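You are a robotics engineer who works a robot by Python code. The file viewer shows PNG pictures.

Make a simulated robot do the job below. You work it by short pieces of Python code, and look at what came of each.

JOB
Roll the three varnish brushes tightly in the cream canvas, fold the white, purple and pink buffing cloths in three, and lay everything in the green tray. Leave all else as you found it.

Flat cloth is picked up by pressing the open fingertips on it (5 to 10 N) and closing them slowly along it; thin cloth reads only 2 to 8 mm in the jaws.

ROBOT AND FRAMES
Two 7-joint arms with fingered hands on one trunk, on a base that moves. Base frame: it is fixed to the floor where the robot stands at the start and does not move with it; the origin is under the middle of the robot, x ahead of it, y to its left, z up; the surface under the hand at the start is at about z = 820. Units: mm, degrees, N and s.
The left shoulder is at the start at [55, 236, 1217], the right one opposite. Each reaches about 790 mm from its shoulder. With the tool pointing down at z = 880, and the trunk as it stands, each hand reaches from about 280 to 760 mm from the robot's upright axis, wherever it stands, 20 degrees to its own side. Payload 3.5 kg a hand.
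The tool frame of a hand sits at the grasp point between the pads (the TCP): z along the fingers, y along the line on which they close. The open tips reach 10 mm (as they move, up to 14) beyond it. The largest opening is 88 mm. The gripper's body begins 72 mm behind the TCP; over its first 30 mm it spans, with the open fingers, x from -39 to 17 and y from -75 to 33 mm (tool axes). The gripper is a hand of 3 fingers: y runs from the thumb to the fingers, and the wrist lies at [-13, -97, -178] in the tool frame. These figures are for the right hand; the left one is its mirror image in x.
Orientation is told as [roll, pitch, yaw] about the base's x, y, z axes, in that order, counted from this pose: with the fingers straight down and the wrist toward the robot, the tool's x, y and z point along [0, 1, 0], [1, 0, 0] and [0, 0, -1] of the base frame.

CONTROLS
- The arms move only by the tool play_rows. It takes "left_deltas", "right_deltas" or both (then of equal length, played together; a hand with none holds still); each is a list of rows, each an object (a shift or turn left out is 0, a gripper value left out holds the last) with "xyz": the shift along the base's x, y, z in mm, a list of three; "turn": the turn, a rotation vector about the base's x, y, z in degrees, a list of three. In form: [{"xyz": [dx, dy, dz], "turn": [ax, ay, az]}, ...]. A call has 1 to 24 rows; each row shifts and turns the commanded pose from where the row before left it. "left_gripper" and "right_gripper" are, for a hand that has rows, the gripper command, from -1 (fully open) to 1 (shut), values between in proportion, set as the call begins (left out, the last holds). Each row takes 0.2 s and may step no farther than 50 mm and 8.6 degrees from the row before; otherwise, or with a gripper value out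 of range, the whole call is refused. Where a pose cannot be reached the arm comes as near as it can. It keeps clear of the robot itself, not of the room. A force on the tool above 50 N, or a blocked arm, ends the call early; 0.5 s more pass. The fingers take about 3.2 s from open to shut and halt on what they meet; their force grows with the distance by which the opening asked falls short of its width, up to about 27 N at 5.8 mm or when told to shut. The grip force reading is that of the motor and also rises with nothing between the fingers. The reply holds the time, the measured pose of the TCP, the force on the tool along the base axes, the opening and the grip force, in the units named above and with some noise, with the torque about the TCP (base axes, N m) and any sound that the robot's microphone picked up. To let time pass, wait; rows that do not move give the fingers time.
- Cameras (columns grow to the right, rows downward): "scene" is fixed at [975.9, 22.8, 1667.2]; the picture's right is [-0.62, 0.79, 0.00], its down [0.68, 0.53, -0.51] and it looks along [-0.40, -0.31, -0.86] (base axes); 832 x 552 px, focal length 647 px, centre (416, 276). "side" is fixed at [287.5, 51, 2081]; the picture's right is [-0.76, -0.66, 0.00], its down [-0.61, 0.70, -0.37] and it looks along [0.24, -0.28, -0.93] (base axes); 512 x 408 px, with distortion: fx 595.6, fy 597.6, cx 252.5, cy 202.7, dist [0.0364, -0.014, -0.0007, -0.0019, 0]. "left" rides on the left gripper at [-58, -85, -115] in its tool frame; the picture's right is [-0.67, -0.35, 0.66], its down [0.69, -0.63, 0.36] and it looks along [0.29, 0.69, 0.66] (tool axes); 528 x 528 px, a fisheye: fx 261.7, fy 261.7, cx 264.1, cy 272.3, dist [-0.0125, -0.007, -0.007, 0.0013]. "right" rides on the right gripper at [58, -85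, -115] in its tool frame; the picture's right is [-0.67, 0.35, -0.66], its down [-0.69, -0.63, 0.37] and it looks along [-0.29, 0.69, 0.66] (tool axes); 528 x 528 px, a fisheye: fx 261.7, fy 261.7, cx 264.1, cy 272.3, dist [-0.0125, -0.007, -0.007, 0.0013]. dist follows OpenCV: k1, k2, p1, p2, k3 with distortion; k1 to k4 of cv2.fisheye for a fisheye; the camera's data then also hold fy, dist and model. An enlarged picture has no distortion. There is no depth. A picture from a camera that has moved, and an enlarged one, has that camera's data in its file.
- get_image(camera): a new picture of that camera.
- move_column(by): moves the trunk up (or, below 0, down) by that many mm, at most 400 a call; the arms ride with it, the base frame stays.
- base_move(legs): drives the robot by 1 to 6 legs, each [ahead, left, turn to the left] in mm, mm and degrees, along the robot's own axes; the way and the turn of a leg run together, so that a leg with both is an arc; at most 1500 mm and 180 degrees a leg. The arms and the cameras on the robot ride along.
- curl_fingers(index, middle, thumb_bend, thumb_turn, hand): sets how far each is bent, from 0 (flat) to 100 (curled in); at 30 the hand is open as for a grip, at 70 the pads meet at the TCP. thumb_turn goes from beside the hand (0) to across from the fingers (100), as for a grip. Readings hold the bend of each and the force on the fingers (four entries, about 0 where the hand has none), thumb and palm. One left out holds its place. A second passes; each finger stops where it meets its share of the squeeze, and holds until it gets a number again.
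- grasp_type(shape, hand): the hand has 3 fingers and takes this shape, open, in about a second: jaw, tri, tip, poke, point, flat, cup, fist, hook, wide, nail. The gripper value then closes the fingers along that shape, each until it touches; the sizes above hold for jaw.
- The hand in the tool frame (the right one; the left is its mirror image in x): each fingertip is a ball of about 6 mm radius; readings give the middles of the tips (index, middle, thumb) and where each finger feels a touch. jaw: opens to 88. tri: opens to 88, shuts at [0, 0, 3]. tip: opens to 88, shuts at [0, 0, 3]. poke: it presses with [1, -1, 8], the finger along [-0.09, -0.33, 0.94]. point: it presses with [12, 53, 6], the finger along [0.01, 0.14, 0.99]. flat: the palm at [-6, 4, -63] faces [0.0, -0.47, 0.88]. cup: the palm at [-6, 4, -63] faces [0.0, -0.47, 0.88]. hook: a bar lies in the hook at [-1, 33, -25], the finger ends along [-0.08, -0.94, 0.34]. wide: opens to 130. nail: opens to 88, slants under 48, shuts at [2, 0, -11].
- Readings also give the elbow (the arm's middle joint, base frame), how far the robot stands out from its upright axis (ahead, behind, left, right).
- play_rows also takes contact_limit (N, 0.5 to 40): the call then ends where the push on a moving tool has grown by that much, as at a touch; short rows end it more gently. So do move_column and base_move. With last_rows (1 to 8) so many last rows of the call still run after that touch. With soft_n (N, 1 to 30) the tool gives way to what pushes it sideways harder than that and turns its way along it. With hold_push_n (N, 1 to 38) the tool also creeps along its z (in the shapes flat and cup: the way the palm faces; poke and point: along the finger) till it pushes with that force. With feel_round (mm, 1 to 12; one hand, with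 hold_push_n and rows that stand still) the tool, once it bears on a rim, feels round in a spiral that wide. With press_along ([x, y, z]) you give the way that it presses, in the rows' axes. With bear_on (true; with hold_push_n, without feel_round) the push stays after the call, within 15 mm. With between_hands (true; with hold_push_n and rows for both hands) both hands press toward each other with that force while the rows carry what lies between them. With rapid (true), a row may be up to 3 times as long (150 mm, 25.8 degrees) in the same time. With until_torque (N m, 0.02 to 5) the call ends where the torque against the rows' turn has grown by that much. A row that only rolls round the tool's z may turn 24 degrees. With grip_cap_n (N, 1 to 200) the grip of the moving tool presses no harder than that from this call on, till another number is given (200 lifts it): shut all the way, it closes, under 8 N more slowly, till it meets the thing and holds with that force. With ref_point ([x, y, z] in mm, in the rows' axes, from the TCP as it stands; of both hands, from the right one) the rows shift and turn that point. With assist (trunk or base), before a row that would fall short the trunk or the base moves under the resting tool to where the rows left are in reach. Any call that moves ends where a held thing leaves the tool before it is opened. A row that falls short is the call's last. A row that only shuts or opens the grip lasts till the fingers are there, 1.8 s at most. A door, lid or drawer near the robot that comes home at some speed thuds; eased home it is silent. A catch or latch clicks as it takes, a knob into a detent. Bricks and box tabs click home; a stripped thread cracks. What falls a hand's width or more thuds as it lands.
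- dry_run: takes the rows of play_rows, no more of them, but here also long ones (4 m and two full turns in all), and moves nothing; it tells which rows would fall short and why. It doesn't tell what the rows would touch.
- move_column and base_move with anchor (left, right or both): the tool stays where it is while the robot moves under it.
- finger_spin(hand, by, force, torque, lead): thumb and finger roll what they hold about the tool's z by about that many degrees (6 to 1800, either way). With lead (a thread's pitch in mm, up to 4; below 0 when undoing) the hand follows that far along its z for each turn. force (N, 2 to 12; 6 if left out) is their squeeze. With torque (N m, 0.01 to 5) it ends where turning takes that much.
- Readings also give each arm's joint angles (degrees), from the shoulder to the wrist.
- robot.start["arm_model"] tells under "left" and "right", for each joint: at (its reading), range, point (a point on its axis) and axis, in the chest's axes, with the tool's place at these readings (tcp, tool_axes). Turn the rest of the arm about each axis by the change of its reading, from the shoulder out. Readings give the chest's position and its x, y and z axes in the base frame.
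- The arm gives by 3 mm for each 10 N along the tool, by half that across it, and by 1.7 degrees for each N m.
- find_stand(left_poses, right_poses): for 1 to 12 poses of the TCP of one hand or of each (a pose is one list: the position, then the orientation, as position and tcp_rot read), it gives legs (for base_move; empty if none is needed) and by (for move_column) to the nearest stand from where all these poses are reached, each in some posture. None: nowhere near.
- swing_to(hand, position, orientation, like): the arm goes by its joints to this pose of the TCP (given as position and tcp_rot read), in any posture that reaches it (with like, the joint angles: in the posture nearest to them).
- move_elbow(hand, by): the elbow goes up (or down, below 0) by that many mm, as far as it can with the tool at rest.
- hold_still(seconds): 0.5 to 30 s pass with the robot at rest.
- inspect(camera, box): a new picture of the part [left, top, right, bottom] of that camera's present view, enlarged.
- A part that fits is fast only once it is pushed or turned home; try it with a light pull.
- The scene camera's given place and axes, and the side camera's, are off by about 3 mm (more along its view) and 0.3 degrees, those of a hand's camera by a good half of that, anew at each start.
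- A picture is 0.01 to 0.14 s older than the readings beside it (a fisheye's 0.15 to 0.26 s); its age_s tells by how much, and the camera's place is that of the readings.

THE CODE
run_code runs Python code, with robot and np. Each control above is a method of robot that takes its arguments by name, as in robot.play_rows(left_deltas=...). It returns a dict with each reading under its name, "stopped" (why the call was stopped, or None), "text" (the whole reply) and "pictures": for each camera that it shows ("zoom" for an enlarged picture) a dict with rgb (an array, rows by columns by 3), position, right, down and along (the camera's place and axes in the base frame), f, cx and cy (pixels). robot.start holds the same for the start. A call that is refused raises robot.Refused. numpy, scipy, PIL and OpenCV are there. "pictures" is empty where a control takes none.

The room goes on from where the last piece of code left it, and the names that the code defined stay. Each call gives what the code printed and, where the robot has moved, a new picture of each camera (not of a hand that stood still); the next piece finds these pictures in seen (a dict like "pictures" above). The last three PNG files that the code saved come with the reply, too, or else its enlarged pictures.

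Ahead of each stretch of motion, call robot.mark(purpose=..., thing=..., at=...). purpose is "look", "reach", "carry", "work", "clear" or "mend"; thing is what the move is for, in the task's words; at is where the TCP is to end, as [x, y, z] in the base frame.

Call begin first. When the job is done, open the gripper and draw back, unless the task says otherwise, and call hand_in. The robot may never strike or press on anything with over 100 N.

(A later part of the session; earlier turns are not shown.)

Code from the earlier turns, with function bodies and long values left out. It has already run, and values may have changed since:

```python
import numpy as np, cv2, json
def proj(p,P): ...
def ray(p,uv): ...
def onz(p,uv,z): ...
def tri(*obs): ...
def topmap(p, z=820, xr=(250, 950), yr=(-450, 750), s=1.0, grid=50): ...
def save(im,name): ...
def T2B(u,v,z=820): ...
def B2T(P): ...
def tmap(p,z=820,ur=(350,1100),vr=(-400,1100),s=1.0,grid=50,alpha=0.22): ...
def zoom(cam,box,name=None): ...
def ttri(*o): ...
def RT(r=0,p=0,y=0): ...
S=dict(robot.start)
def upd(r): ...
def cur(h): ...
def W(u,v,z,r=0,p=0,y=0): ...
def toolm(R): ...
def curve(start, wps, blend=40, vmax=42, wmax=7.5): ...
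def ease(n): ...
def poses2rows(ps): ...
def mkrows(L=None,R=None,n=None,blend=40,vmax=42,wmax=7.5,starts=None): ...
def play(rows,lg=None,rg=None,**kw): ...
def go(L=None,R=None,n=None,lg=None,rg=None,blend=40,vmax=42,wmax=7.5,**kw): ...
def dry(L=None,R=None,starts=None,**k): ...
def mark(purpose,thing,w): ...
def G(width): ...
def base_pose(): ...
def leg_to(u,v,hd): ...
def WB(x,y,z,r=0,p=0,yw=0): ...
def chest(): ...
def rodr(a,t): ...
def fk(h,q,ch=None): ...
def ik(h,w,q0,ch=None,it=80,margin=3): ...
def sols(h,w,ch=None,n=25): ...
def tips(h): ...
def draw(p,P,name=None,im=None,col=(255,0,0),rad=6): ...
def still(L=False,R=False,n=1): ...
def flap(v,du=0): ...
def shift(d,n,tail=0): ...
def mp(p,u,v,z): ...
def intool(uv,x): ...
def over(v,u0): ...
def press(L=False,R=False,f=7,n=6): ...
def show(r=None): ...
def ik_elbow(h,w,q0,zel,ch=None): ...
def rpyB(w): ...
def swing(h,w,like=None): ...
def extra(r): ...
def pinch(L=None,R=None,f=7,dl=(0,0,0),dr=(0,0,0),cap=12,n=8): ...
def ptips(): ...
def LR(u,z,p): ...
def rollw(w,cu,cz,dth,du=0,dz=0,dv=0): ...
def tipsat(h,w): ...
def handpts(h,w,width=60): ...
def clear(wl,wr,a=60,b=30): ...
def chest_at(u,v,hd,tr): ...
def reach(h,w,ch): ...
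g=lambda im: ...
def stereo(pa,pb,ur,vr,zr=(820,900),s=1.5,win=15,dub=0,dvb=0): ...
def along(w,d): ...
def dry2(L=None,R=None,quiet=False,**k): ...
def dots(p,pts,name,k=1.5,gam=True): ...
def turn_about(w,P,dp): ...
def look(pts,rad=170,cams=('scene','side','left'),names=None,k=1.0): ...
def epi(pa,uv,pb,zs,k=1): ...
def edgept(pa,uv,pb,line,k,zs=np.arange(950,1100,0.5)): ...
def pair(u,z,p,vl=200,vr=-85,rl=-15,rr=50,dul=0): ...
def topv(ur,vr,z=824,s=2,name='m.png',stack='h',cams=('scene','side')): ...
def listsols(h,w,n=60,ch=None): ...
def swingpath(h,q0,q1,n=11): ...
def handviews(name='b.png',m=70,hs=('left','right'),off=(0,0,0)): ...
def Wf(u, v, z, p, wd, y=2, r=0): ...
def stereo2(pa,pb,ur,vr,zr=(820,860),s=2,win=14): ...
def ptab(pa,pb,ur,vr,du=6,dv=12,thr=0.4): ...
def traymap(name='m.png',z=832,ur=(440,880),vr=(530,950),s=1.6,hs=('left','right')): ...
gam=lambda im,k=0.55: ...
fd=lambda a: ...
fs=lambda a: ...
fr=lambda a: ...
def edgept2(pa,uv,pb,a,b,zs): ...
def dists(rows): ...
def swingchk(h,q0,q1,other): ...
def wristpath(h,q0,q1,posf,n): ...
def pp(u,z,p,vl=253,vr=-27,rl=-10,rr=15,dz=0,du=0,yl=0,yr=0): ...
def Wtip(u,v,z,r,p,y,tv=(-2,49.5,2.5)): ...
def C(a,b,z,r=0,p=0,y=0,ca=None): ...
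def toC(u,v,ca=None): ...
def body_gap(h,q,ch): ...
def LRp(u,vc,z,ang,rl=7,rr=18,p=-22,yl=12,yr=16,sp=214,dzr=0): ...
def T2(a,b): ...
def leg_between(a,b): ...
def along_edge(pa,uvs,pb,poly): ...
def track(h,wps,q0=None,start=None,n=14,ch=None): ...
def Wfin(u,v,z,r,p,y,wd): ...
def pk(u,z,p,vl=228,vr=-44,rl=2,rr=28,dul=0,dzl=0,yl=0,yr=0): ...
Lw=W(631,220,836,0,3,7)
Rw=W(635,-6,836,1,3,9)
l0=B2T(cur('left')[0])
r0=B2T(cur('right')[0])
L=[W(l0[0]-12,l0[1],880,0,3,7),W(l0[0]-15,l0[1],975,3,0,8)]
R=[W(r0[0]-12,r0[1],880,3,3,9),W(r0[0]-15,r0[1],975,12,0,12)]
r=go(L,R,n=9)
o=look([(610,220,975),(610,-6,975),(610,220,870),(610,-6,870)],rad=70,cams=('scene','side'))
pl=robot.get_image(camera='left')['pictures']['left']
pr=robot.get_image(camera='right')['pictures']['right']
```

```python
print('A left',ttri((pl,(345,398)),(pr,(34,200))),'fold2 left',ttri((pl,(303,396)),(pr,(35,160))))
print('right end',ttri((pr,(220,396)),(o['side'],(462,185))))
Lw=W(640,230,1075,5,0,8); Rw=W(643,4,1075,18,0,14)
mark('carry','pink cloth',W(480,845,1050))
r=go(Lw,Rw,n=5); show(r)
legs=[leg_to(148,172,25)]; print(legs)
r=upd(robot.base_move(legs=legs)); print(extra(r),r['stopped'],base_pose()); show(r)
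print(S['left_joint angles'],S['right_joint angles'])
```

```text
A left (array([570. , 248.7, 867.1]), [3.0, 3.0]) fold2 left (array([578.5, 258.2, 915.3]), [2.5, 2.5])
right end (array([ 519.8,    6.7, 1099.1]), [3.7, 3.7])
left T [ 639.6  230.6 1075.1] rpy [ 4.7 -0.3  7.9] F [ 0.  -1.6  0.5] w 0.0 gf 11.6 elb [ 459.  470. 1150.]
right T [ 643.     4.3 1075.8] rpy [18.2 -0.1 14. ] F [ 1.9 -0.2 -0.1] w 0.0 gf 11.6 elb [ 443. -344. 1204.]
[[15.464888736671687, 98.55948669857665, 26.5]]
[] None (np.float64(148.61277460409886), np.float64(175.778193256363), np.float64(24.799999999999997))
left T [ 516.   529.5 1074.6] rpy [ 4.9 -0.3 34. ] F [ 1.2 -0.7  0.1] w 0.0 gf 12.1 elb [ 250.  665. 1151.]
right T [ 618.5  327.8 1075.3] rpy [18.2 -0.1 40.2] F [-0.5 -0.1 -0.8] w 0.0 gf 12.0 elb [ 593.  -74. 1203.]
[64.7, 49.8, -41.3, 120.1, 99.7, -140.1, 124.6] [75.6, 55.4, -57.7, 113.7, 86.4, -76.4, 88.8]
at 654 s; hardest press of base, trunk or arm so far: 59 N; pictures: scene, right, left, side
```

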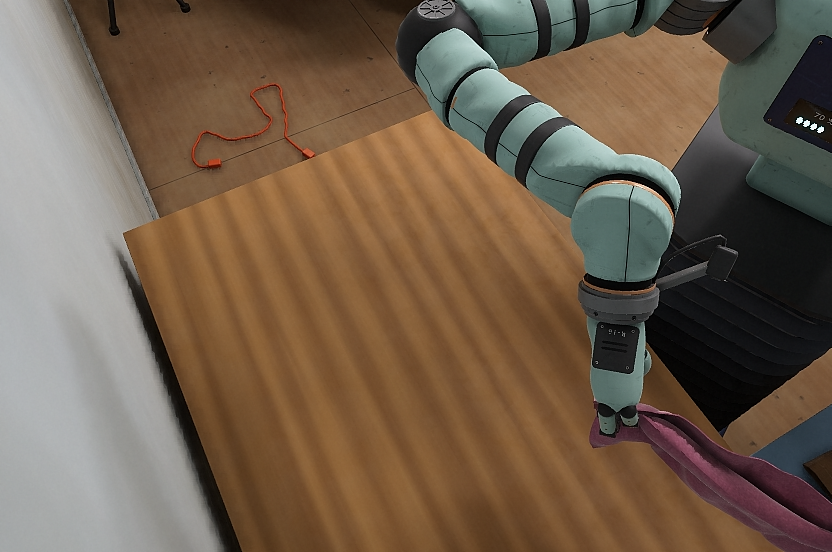

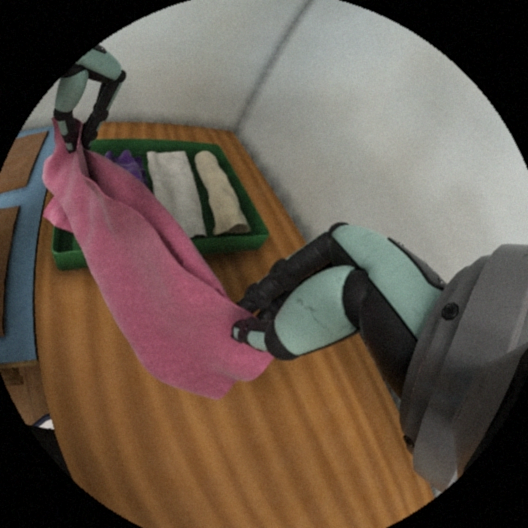

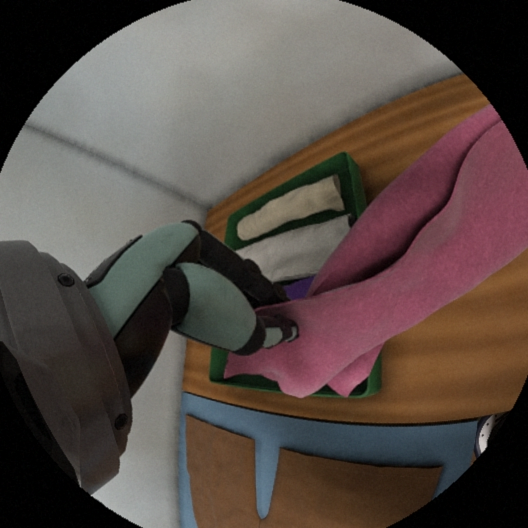

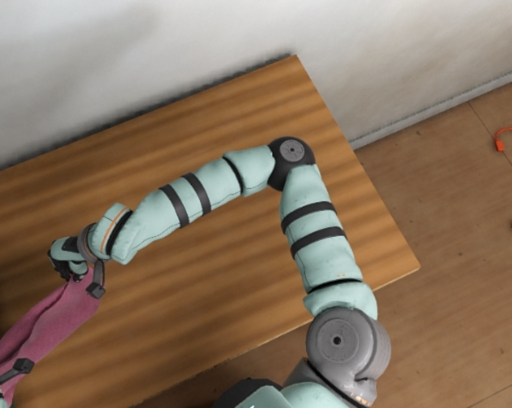

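```python
def LR3(u,vc,z,ang=0,p=0,rl=6,rr=20,yl=9,yr=17,dzr=0): return LRp(u,vc,z,ang,rl=rl,rr=rr,p=p,yl=yl,yr=yr,sp=226,dzr=dzr)
wp=[LR3(560,580,1085,13,yl=8,yr=15),LR3(520,732,1095,0)]
L=[w[0] for w in wp]; R=[w[1] for w in wp]
mark('carry','pink cloth',W(520,845,985))
if dry2(L,R,n=12):
    r=go(L,R,n=12); show(r)
    r=upd(robot.move_column(by=-110)); print(extra(r),r['stopped']); show(r); print(S['left_joint angles'],S['right_joint angles'])
    tm=traymap(z=828,ur=(400,700),vr=(530,950),s=1.8)
    pl,pr=tm['left'],tm['right']
    save(cv2.resize(np.hstack([g(pl['rgb']),g(pr['rgb'])]),None,fx=1.5,fy=1.5,interpolation=cv2.INTER_CUBIC),'c.png')
```

```text
12 rows: every row is in reach
left T [ 520.7  844.1 1095.2] rpy [ 6.2 -0.1  9.2] F [-0.2 -0.7  1.6] w 0.0 gf 12.4 elb [ 205.  686. 1147.]
right T [ 519.8  617.8 1095. ] rpy [20.1  0.  17. ] F [ 1.2  0.1 -2.7] w 0.0 gf 11.7 elb [ 472.  229. 1248.]
[] None
left T [518.8 843.2 987.3] rpy [ 5.9 -0.3  9.2] F [1.9 0.8 1. ] w 0.0 gf 11.2 elb [ 177.  723. 1050.]
right T [519.1 617.1 986.9] rpy [20.   0.1 17.1] F [ 0.4 -1.4 -0.9] w 0.0 gf 12.5 elb [ 491.  252. 1048.]
[56.2, 70.2, -12.2, 77.9, 98.4, -93.9, 19.9] [95.3, -10.3, -41.2, 63.5, 59.2, -112.9, 123.0]
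at 660 s; hardest press of base, trunk or arm so far: 59 N; pictures: scene, right, left, side, m.png, c.png
```

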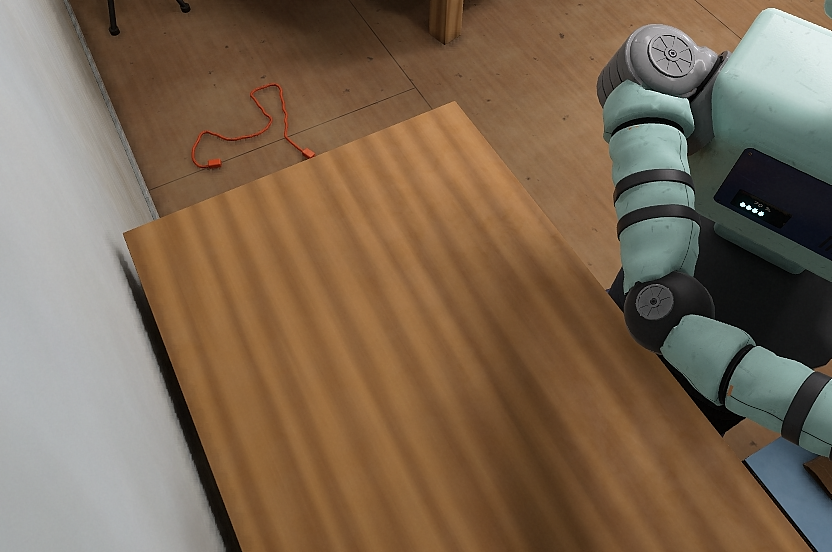

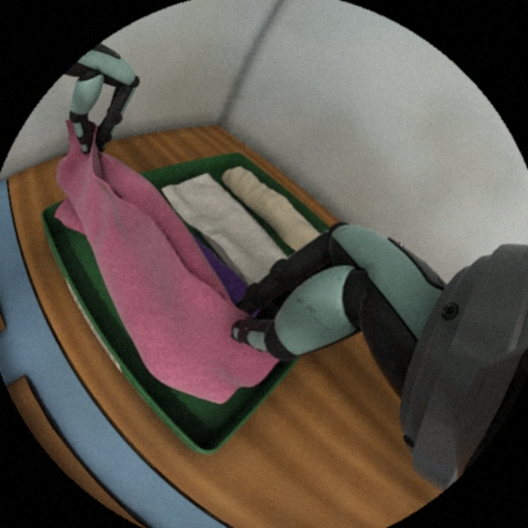

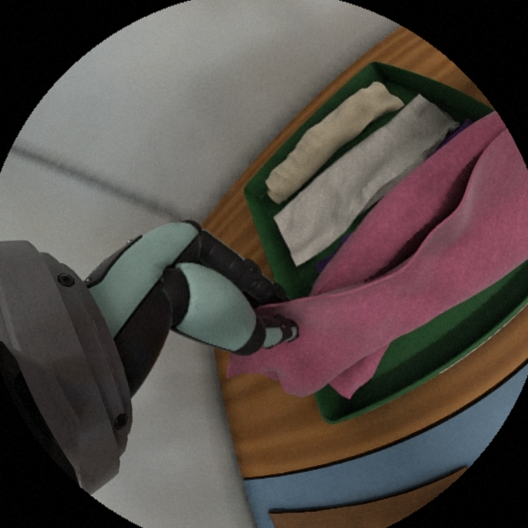

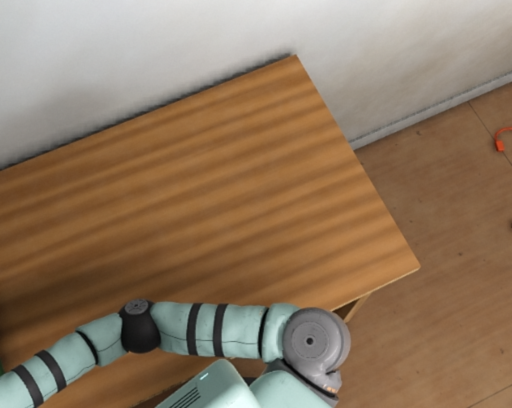

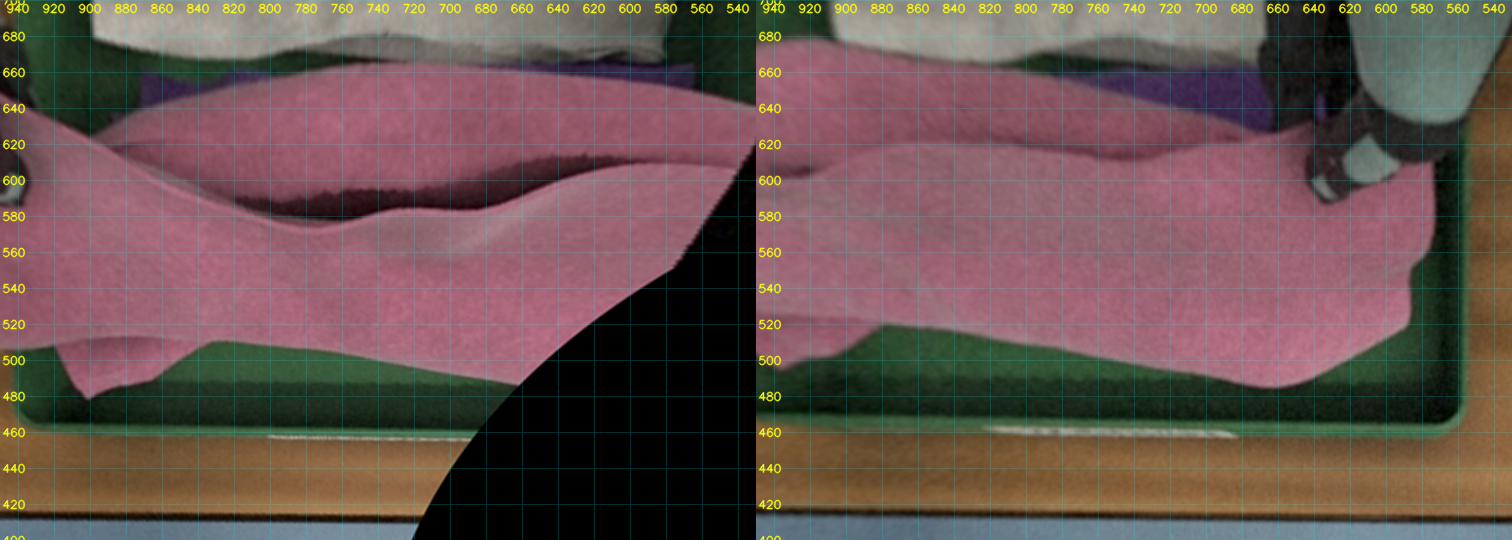

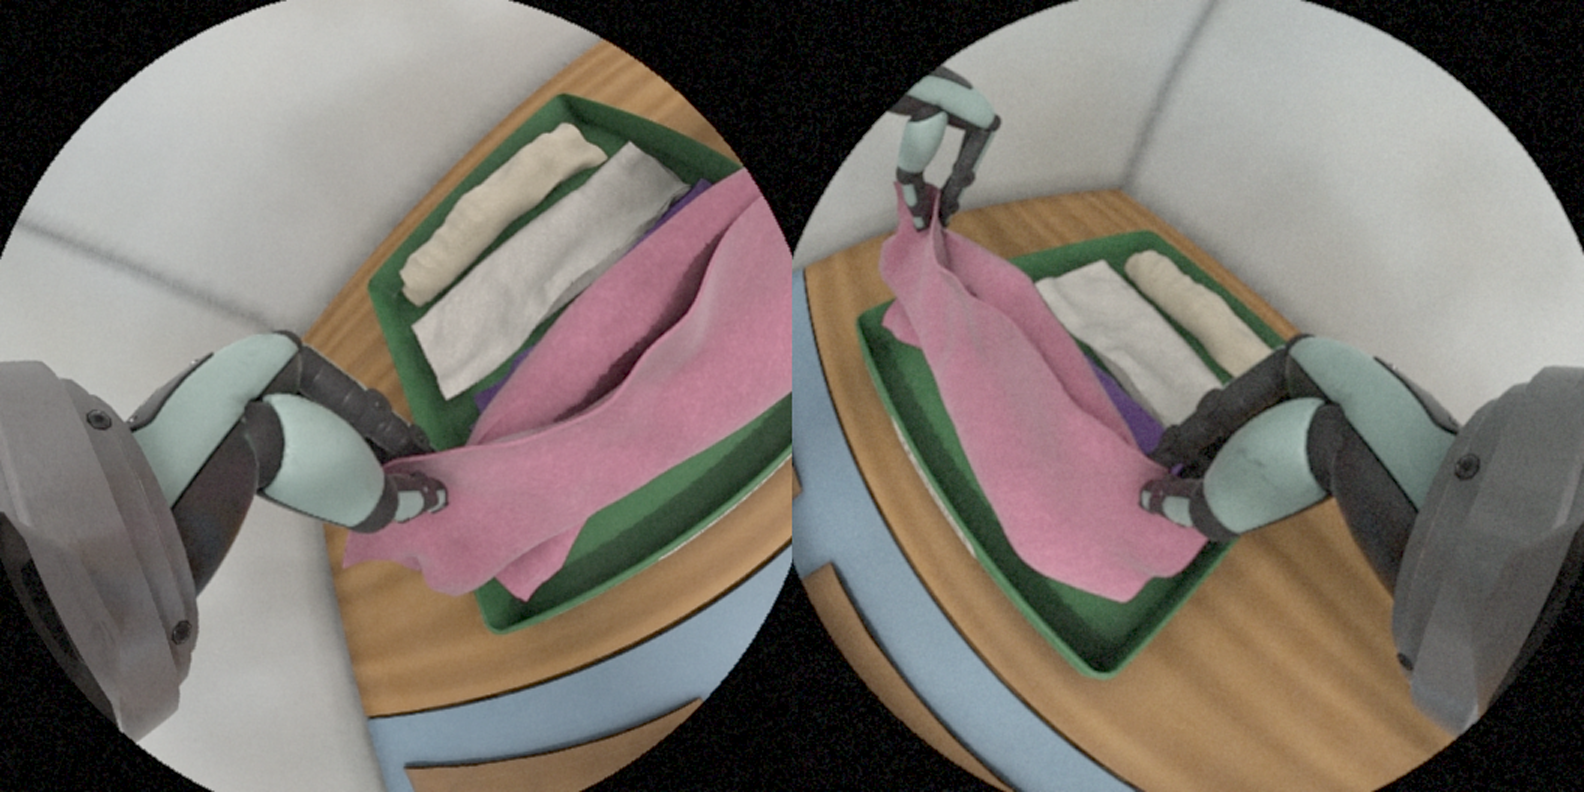

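```python
def PL(u,z,p): return W(u,845,z,6,p,9)
def PR(u,z,p): return W(u,619,z,20,p,17)
L=[PL(506,958,0),PL(486,936,0),PL(493,903,5),PL(516,870,13),PL(537,847,20)]
R=[PR(508,950,0),PR(500,925,0),PR(499,897,5),PR(513,868,13),PR(528,846,18)]
mark('carry','pink cloth',L[-1])
if dry2(L,R,n=18,blend=12):
    r=go(L[:2],R[:2],n=7,blend=12); show(r)
    tm=traymap(z=850,ur=(400,640),vr=(530,950),s=1.8)
    pl,pr=tm['left'],tm['right']
    save(cv2.resize(np.hstack([g(pl['rgb']),g(pr['rgb'])]),None,fx=1.5,fy=1.5,interpolation=cv2.INTER_CUBIC),'c.png')
```

```text
18 rows: every row is in reach
left T [487.1 845.7 933.6] rpy [6.1 0.2 8.7] F [ 1.1 -0.5  1.3] w 0.0 gf 12.4 elb [ 135.  722. 1026.]
right T [500.9 619.7 923.2] rpy [19.9  0.2 17. ] F [ 2.2  0.7 -0.5] w 0.0 gf 12.4 elb [ 503.  244. 1048.]
at 662 s; hardest press of base, trunk or arm so far: 59 N; pictures: scene, right, left, side, m.png, c.png
```

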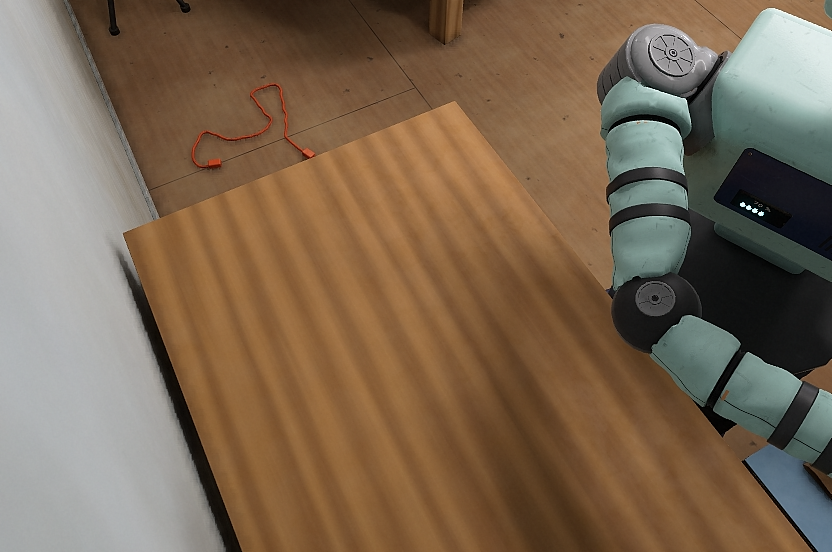

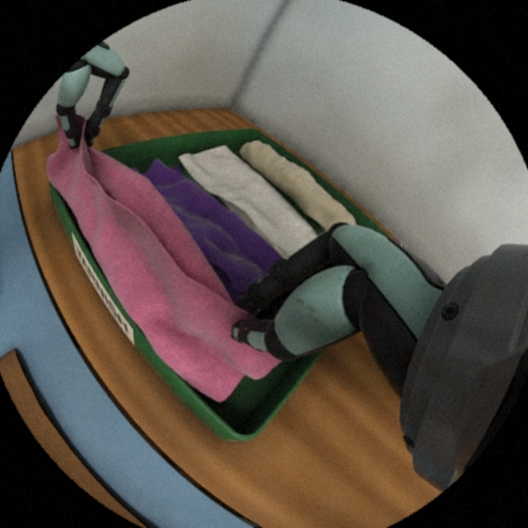

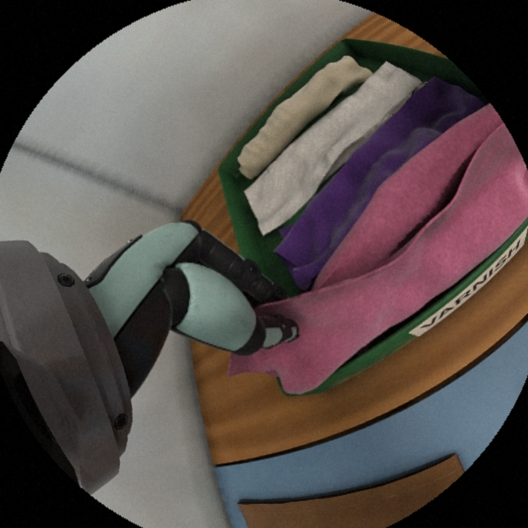

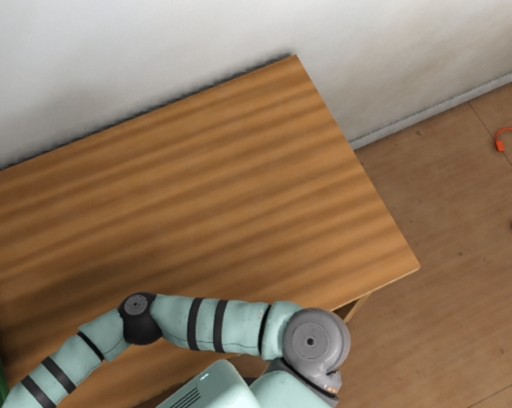

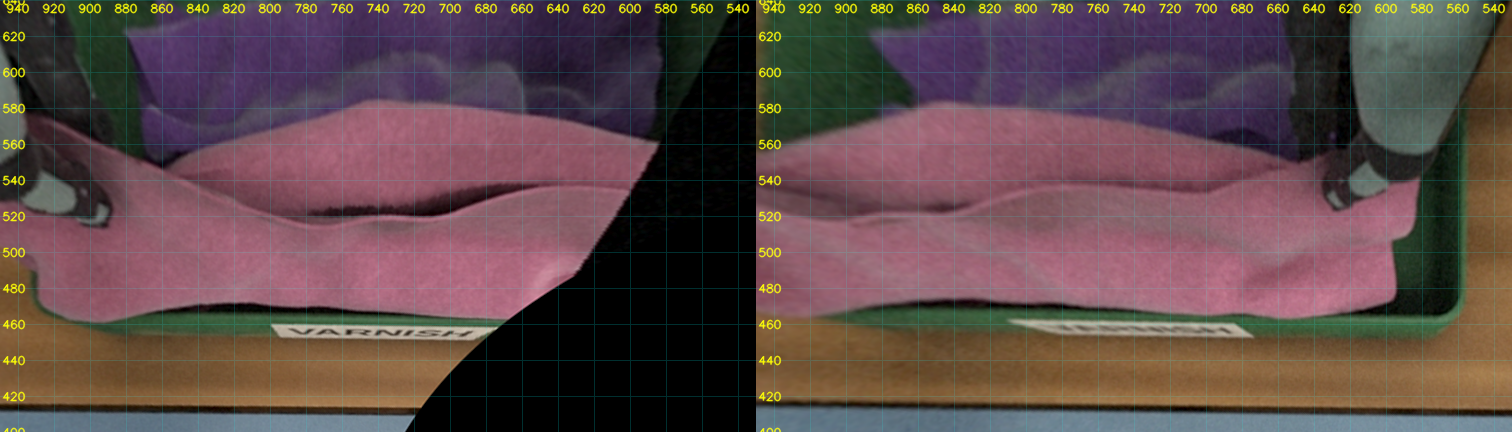

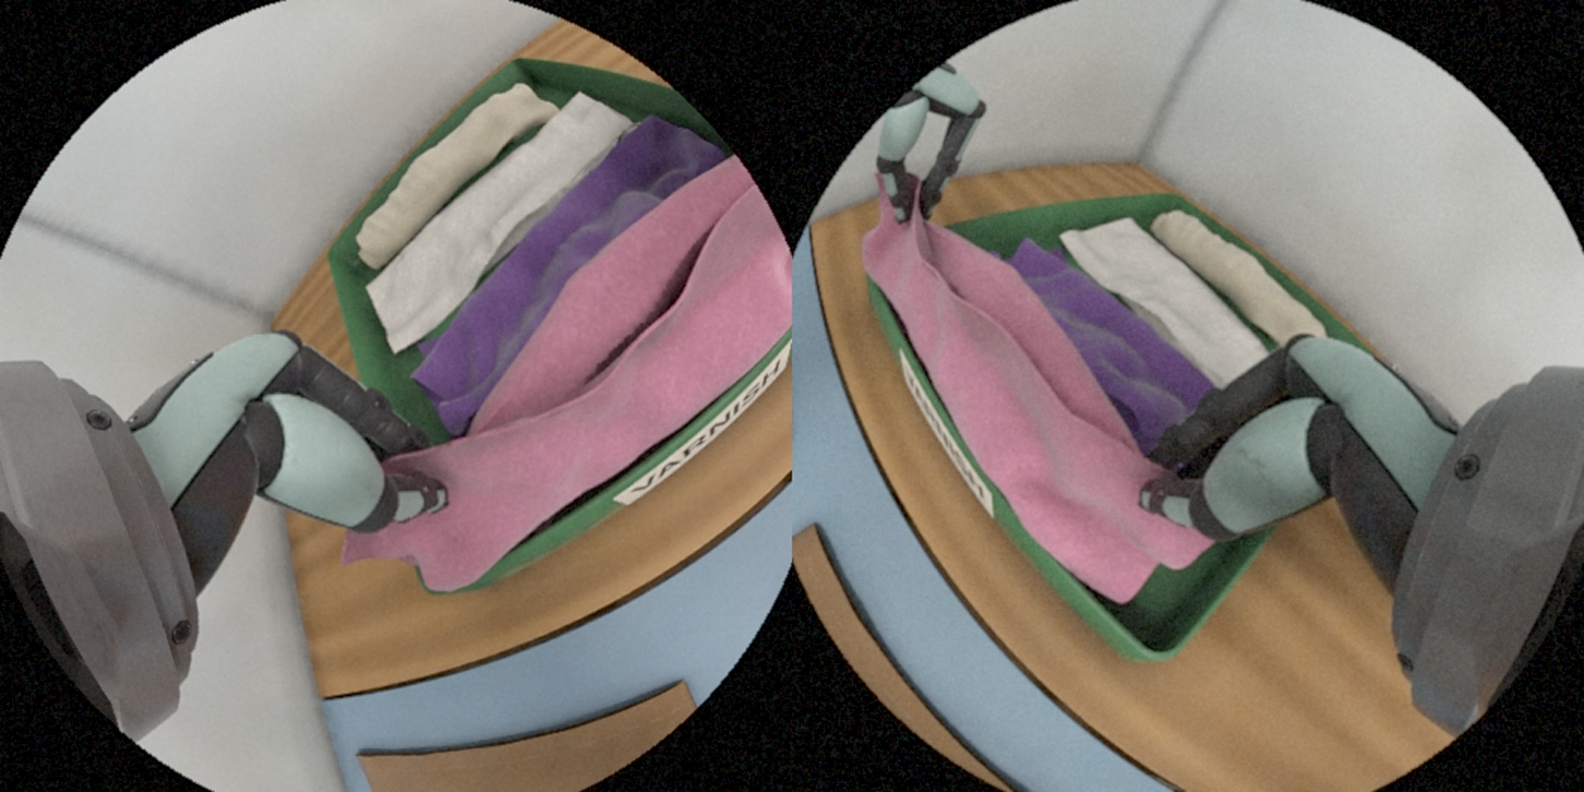

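```python
L=[PL(499,903,5),PL(521,871,13),PL(540,849,20)]
R=[PR(508,897,5),PR(520,869,13),PR(533,848,18)]
if dry2(L,R,n=11,blend=12):
    r=go(L,R,n=11,blend=12); show(r)
    tm=traymap(z=845,ur=(420,660),vr=(530,950),s=1.8)
    pl,pr=tm['left'],tm['right']
    save(cv2.resize(np.hstack([g(pl['rgb']),g(pr['rgb'])]),None,fx=1.5,fy=1.5,interpolation=cv2.INTER_CUBIC),'c.png')
```

```text
11 rows: every row is in reach
left T [540.8 845.2 849.5] rpy [ 6.1 20.1  9.1] F [1.  0.3 1. ] w 0.0 gf 12.4 elb [ 260.  691. 1020.]
right T [532.8 619.4 848.1] rpy [20.  17.6 17. ] F [ 2.   2.9 -0.3] w 0.0 gf 11.8 elb [ 503.  247. 1065.]
at 665 s; hardest press of base, trunk or arm so far: 59 N; pictures: scene, right, left, side, m.png, c.png
```

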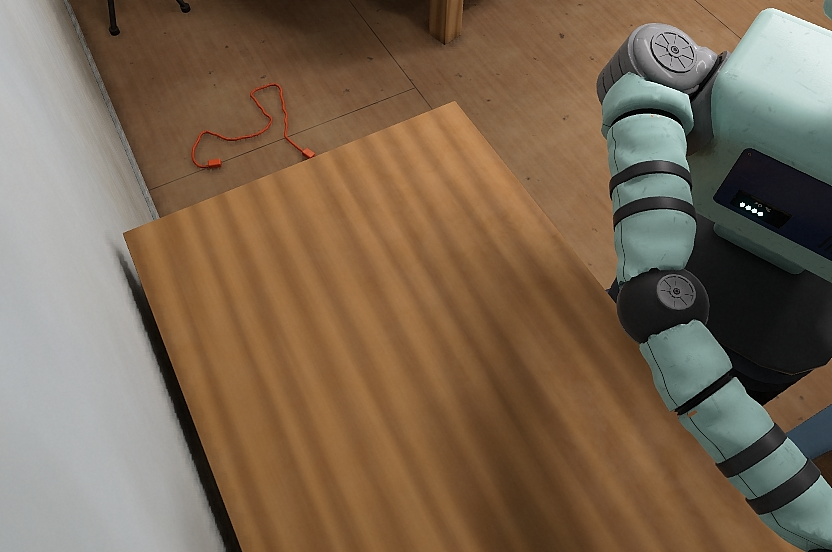

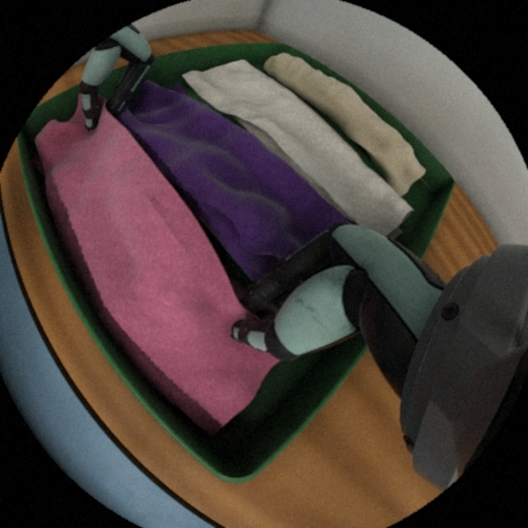

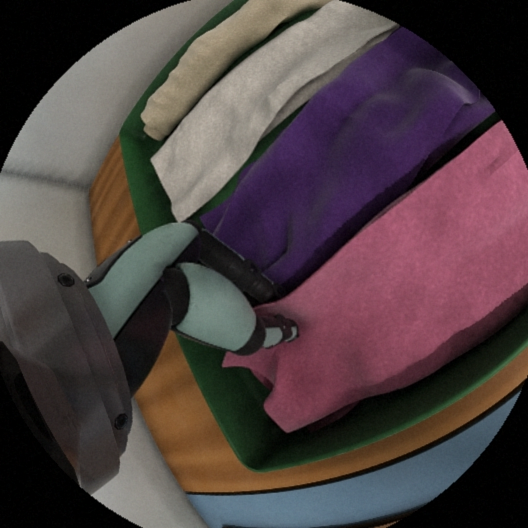

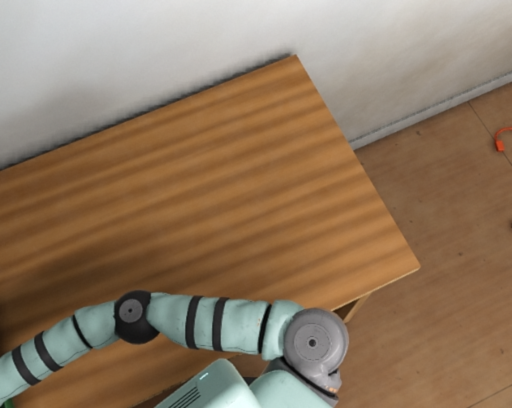

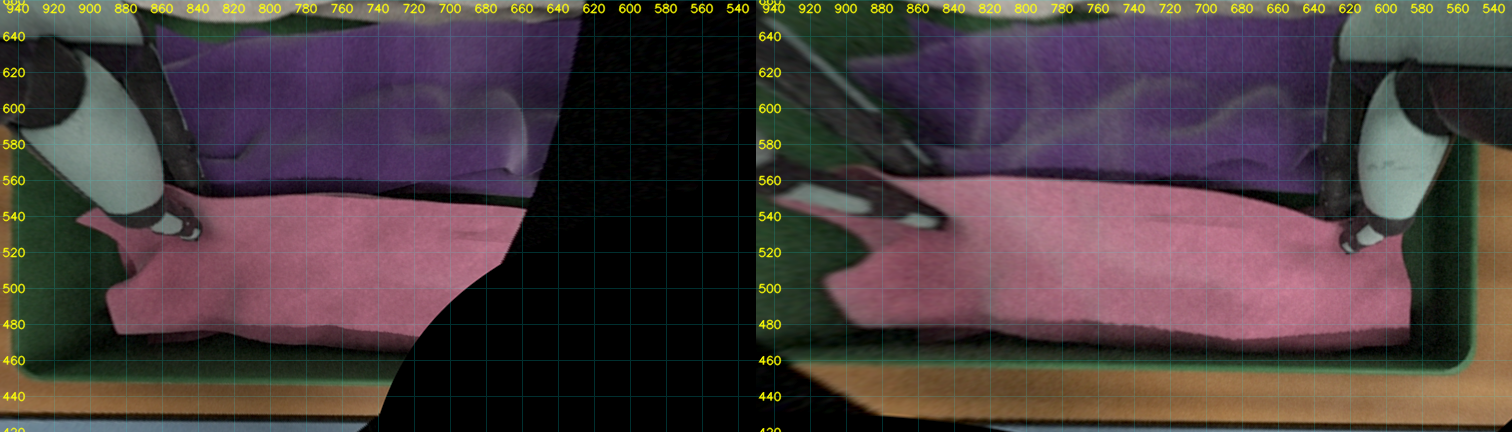

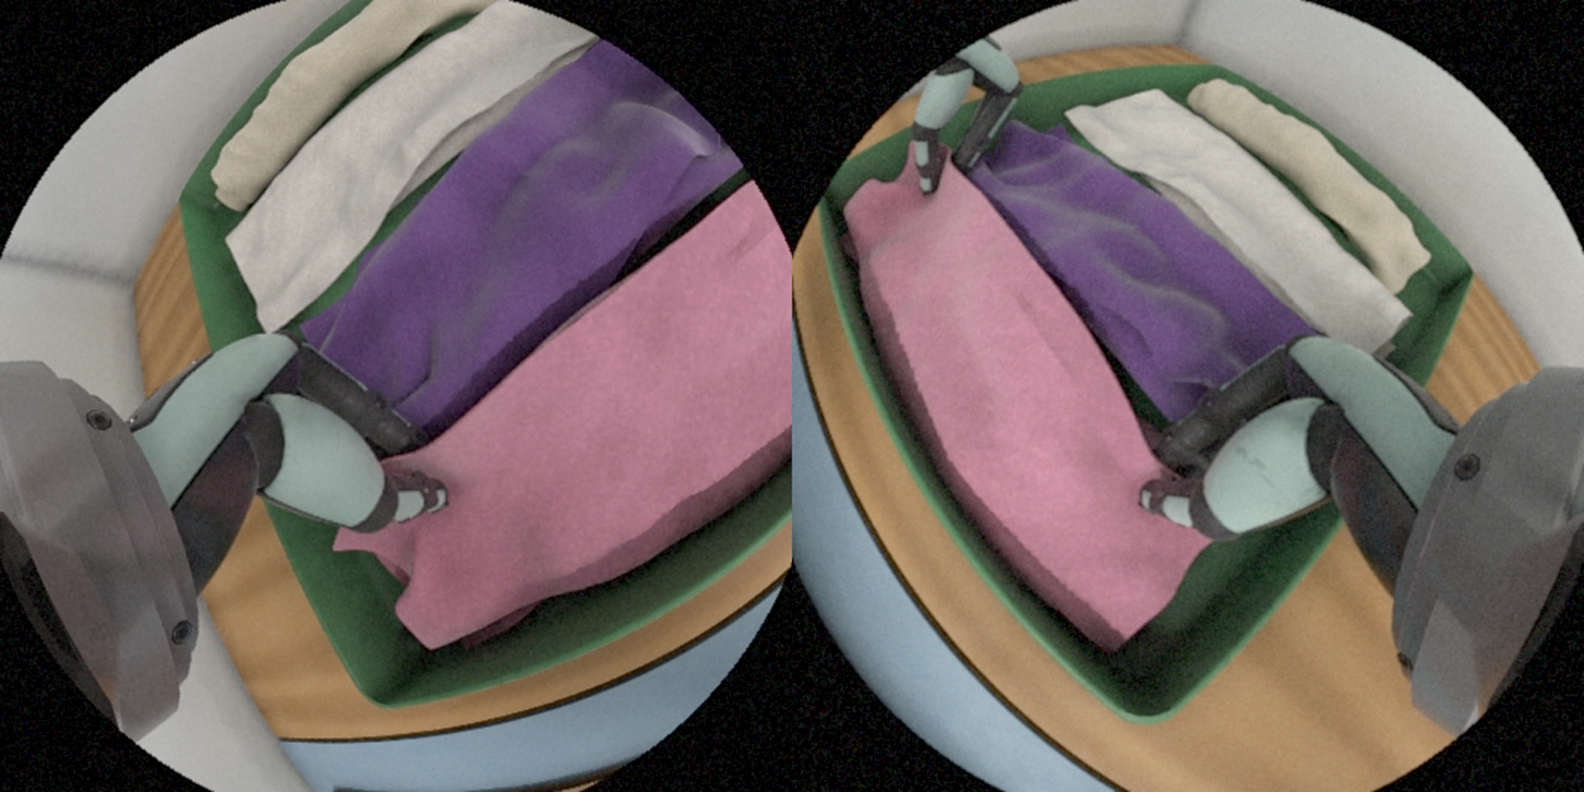

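```python
L=[PL(540,856,22),PL(546,880,20),PL(560,965,8)]
R=[PR(535,853,20),PR(542,878,18),PR(560,965,8)]
mark('clear','pink cloth',L[-1])
if dry2(L,R,n=12,blend=8):
    r=go(L[0],R[0],n=6,lg=G(30),rg=G(30)); show(r)
    r=go(L[1:],R[1:],n=9,blend=10); show(r)
    tm=traymap(z=845,ur=(420,880),vr=(530,950),s=1.7)
    pl,pr=tm['left'],tm['right']
    save(cv2.resize(np.hstack([g(pl['rgb']),g(pr['rgb'])]),None,fx=1.5,fy=1.5,interpolation=cv2.INTER_CUBIC),'c.png')
```

```text
12 rows: every row is in reach
left T [539.5 844.9 855.1] rpy [ 5.9 21.9  9. ] F [ 1.8 -0.6  1. ] w 29.6 gf 0.0 elb [ 267.  690. 1025.]
right T [535.4 618.9 852.7] rpy [20.2 20.  16.9] F [0.6 0.9 0.1] w 30.4 gf 0.1 elb [ 502.  251. 1082.]
left T [560.2 845.  965.4] rpy [5.9 8.3 9. ] F [-0.1 -0.6  1.9] w 29.6 gf 0.0 elb [ 249.  705. 1057.]
right T [559.7 618.8 965. ] rpy [20.   8.4 16.8] F [ 3.   1.4 -0.8] w 30.4 gf 0.0 elb [ 517.  237. 1155.]
at 669 s; hardest press of base, trunk or arm so far: 59 N; pictures: scene, right, left, side, m.png, c.png
```

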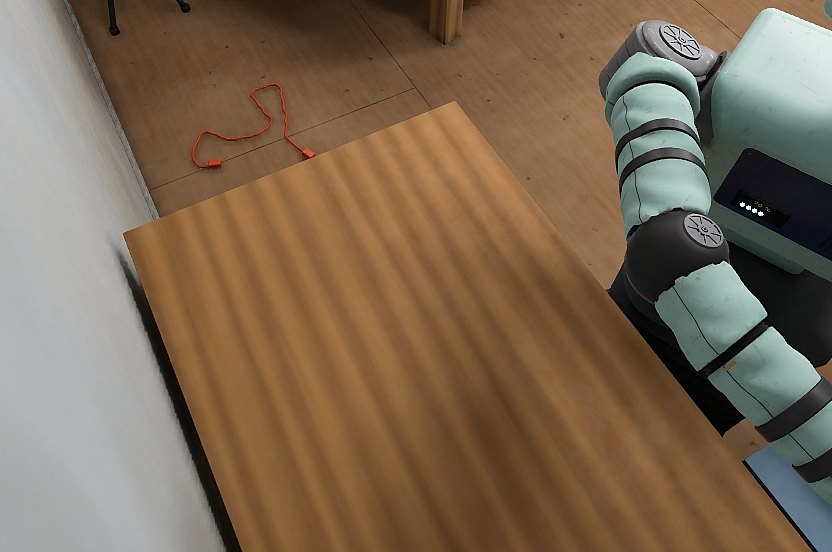

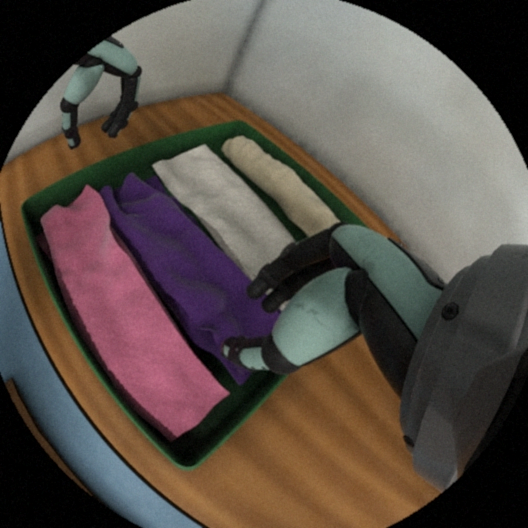

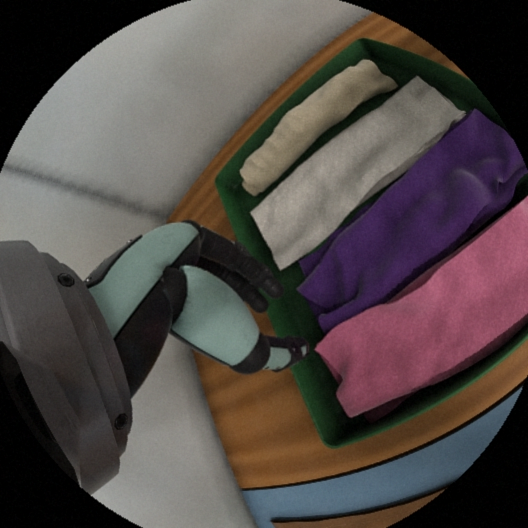

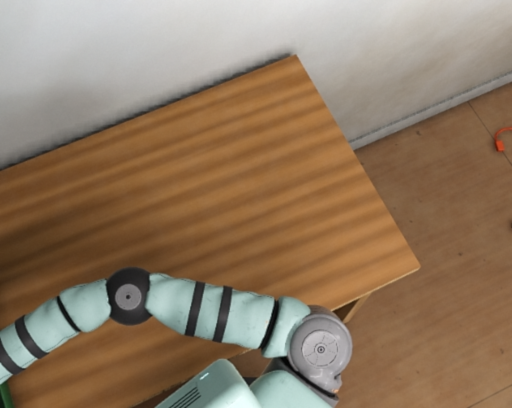

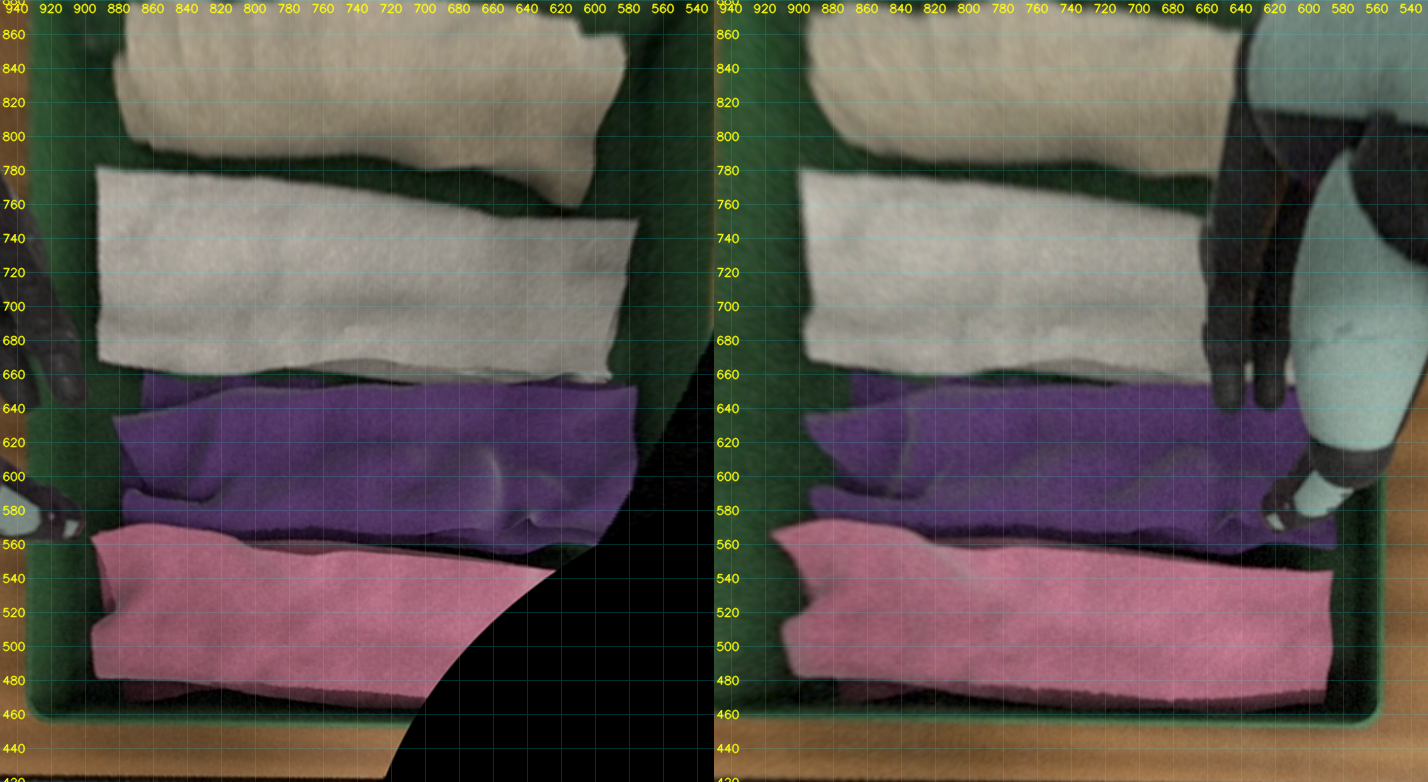

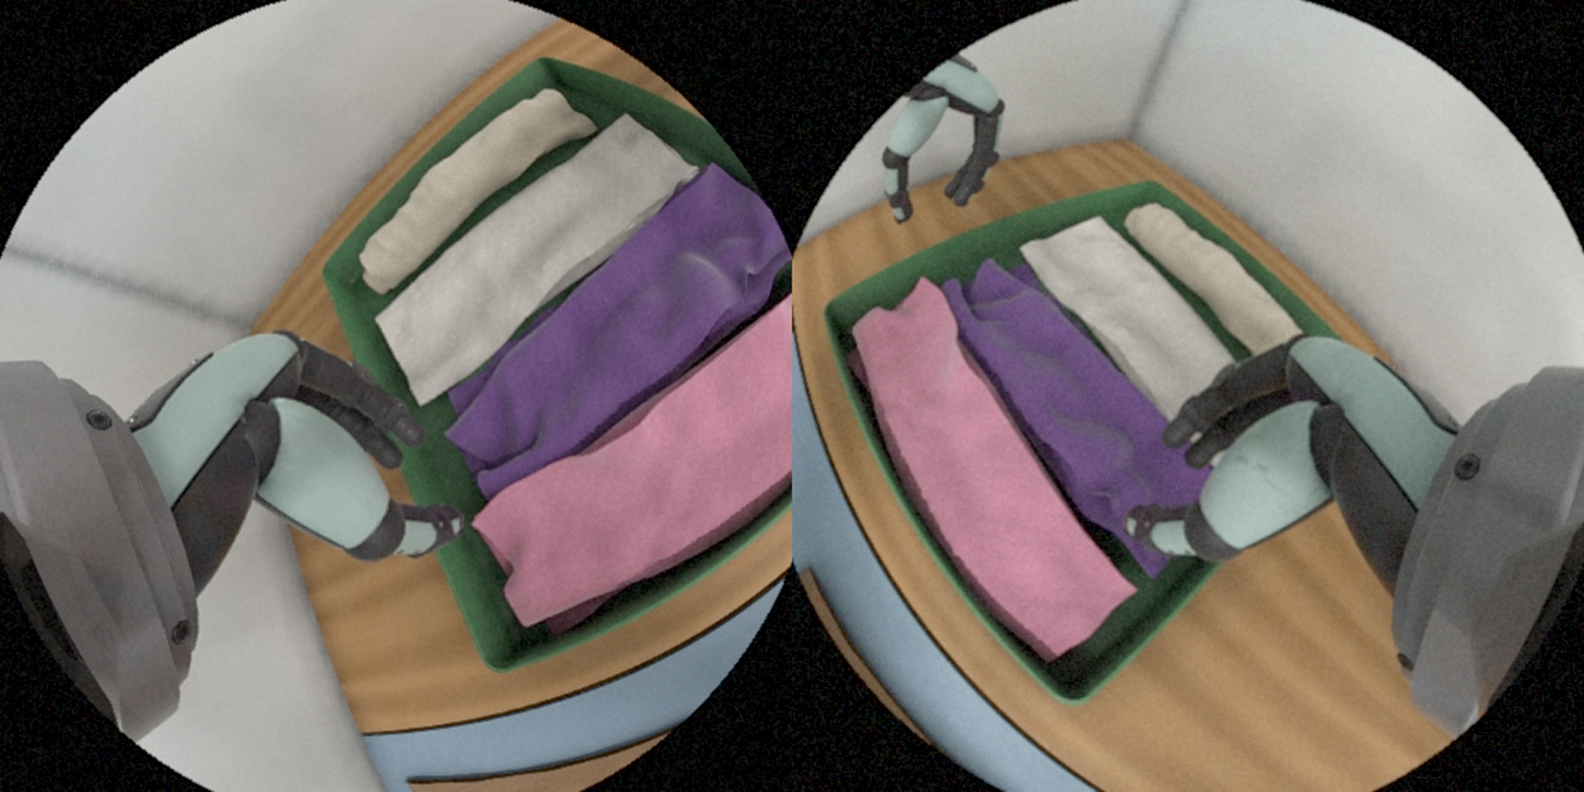

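```python
k=1.5
def LRt(a,b): return ttri((pl,(a[0]/k,a[1]/k)),(pr,((b[0]-792)/k,b[1]/k)))
print('rim near-left',LRt((499,668),(828,306)),'rim far-left',LRt((324,270),(1155,182)))
print('white corners',LRt((376,319),(1100,217)),LRt((417,404),(1022,246)))
print('pink T corner',LRt((472,524),(922,277)),'pink fold2 end',LRt((526,627),(853,325)))
print('purple fold2 end',LRt((445,433),(988,258)))
zl=zoom('left',(270,250,430,440)); zr=zoom('right',(20,120,200,290))
save(cv2.resize(np.hstack([gam(zl['rgb'],0.55),gam(zr['rgb'],0.55)]),None,fx=1.5,fy=1.5,interpolation=cv2.INTER_CUBIC),'c.png')
zl2=zoom('left',(225,45,405,205)); zr2=zoom('right',(130,330,270,470))
save(cv2.resize(np.hstack([gam(zl2['rgb'],0.55),gam(zr2['rgb'],0.55)]),None,fx=1.5,fy=1.5,interpolation=cv2.INTER_CUBIC),'b.png')
```

```text
rim near-left (array([469.2, 894.8, 889.2]), [1.8, 1.8]) rim far-left (array([878.9, 910.9, 867.4]), [0.2, 0.2])
white corners (array([772.6, 889. , 851.2]), [0.5, 0.5]) (array([672.1, 893.8, 844.9]), [0.7, 0.7])
pink T corner (array([557.2, 880.1, 874.7]), [1.1, 1.1]) pink fold2 end (array([484.2, 880.6, 866.6]), [1.6, 1.6])
purple fold2 end (array([621.2, 871.5, 868.8]), [0.0, 0.0])
at 669 s; hardest press of base, trunk or arm so far: 59 N; pictures: c.png, b.png
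```

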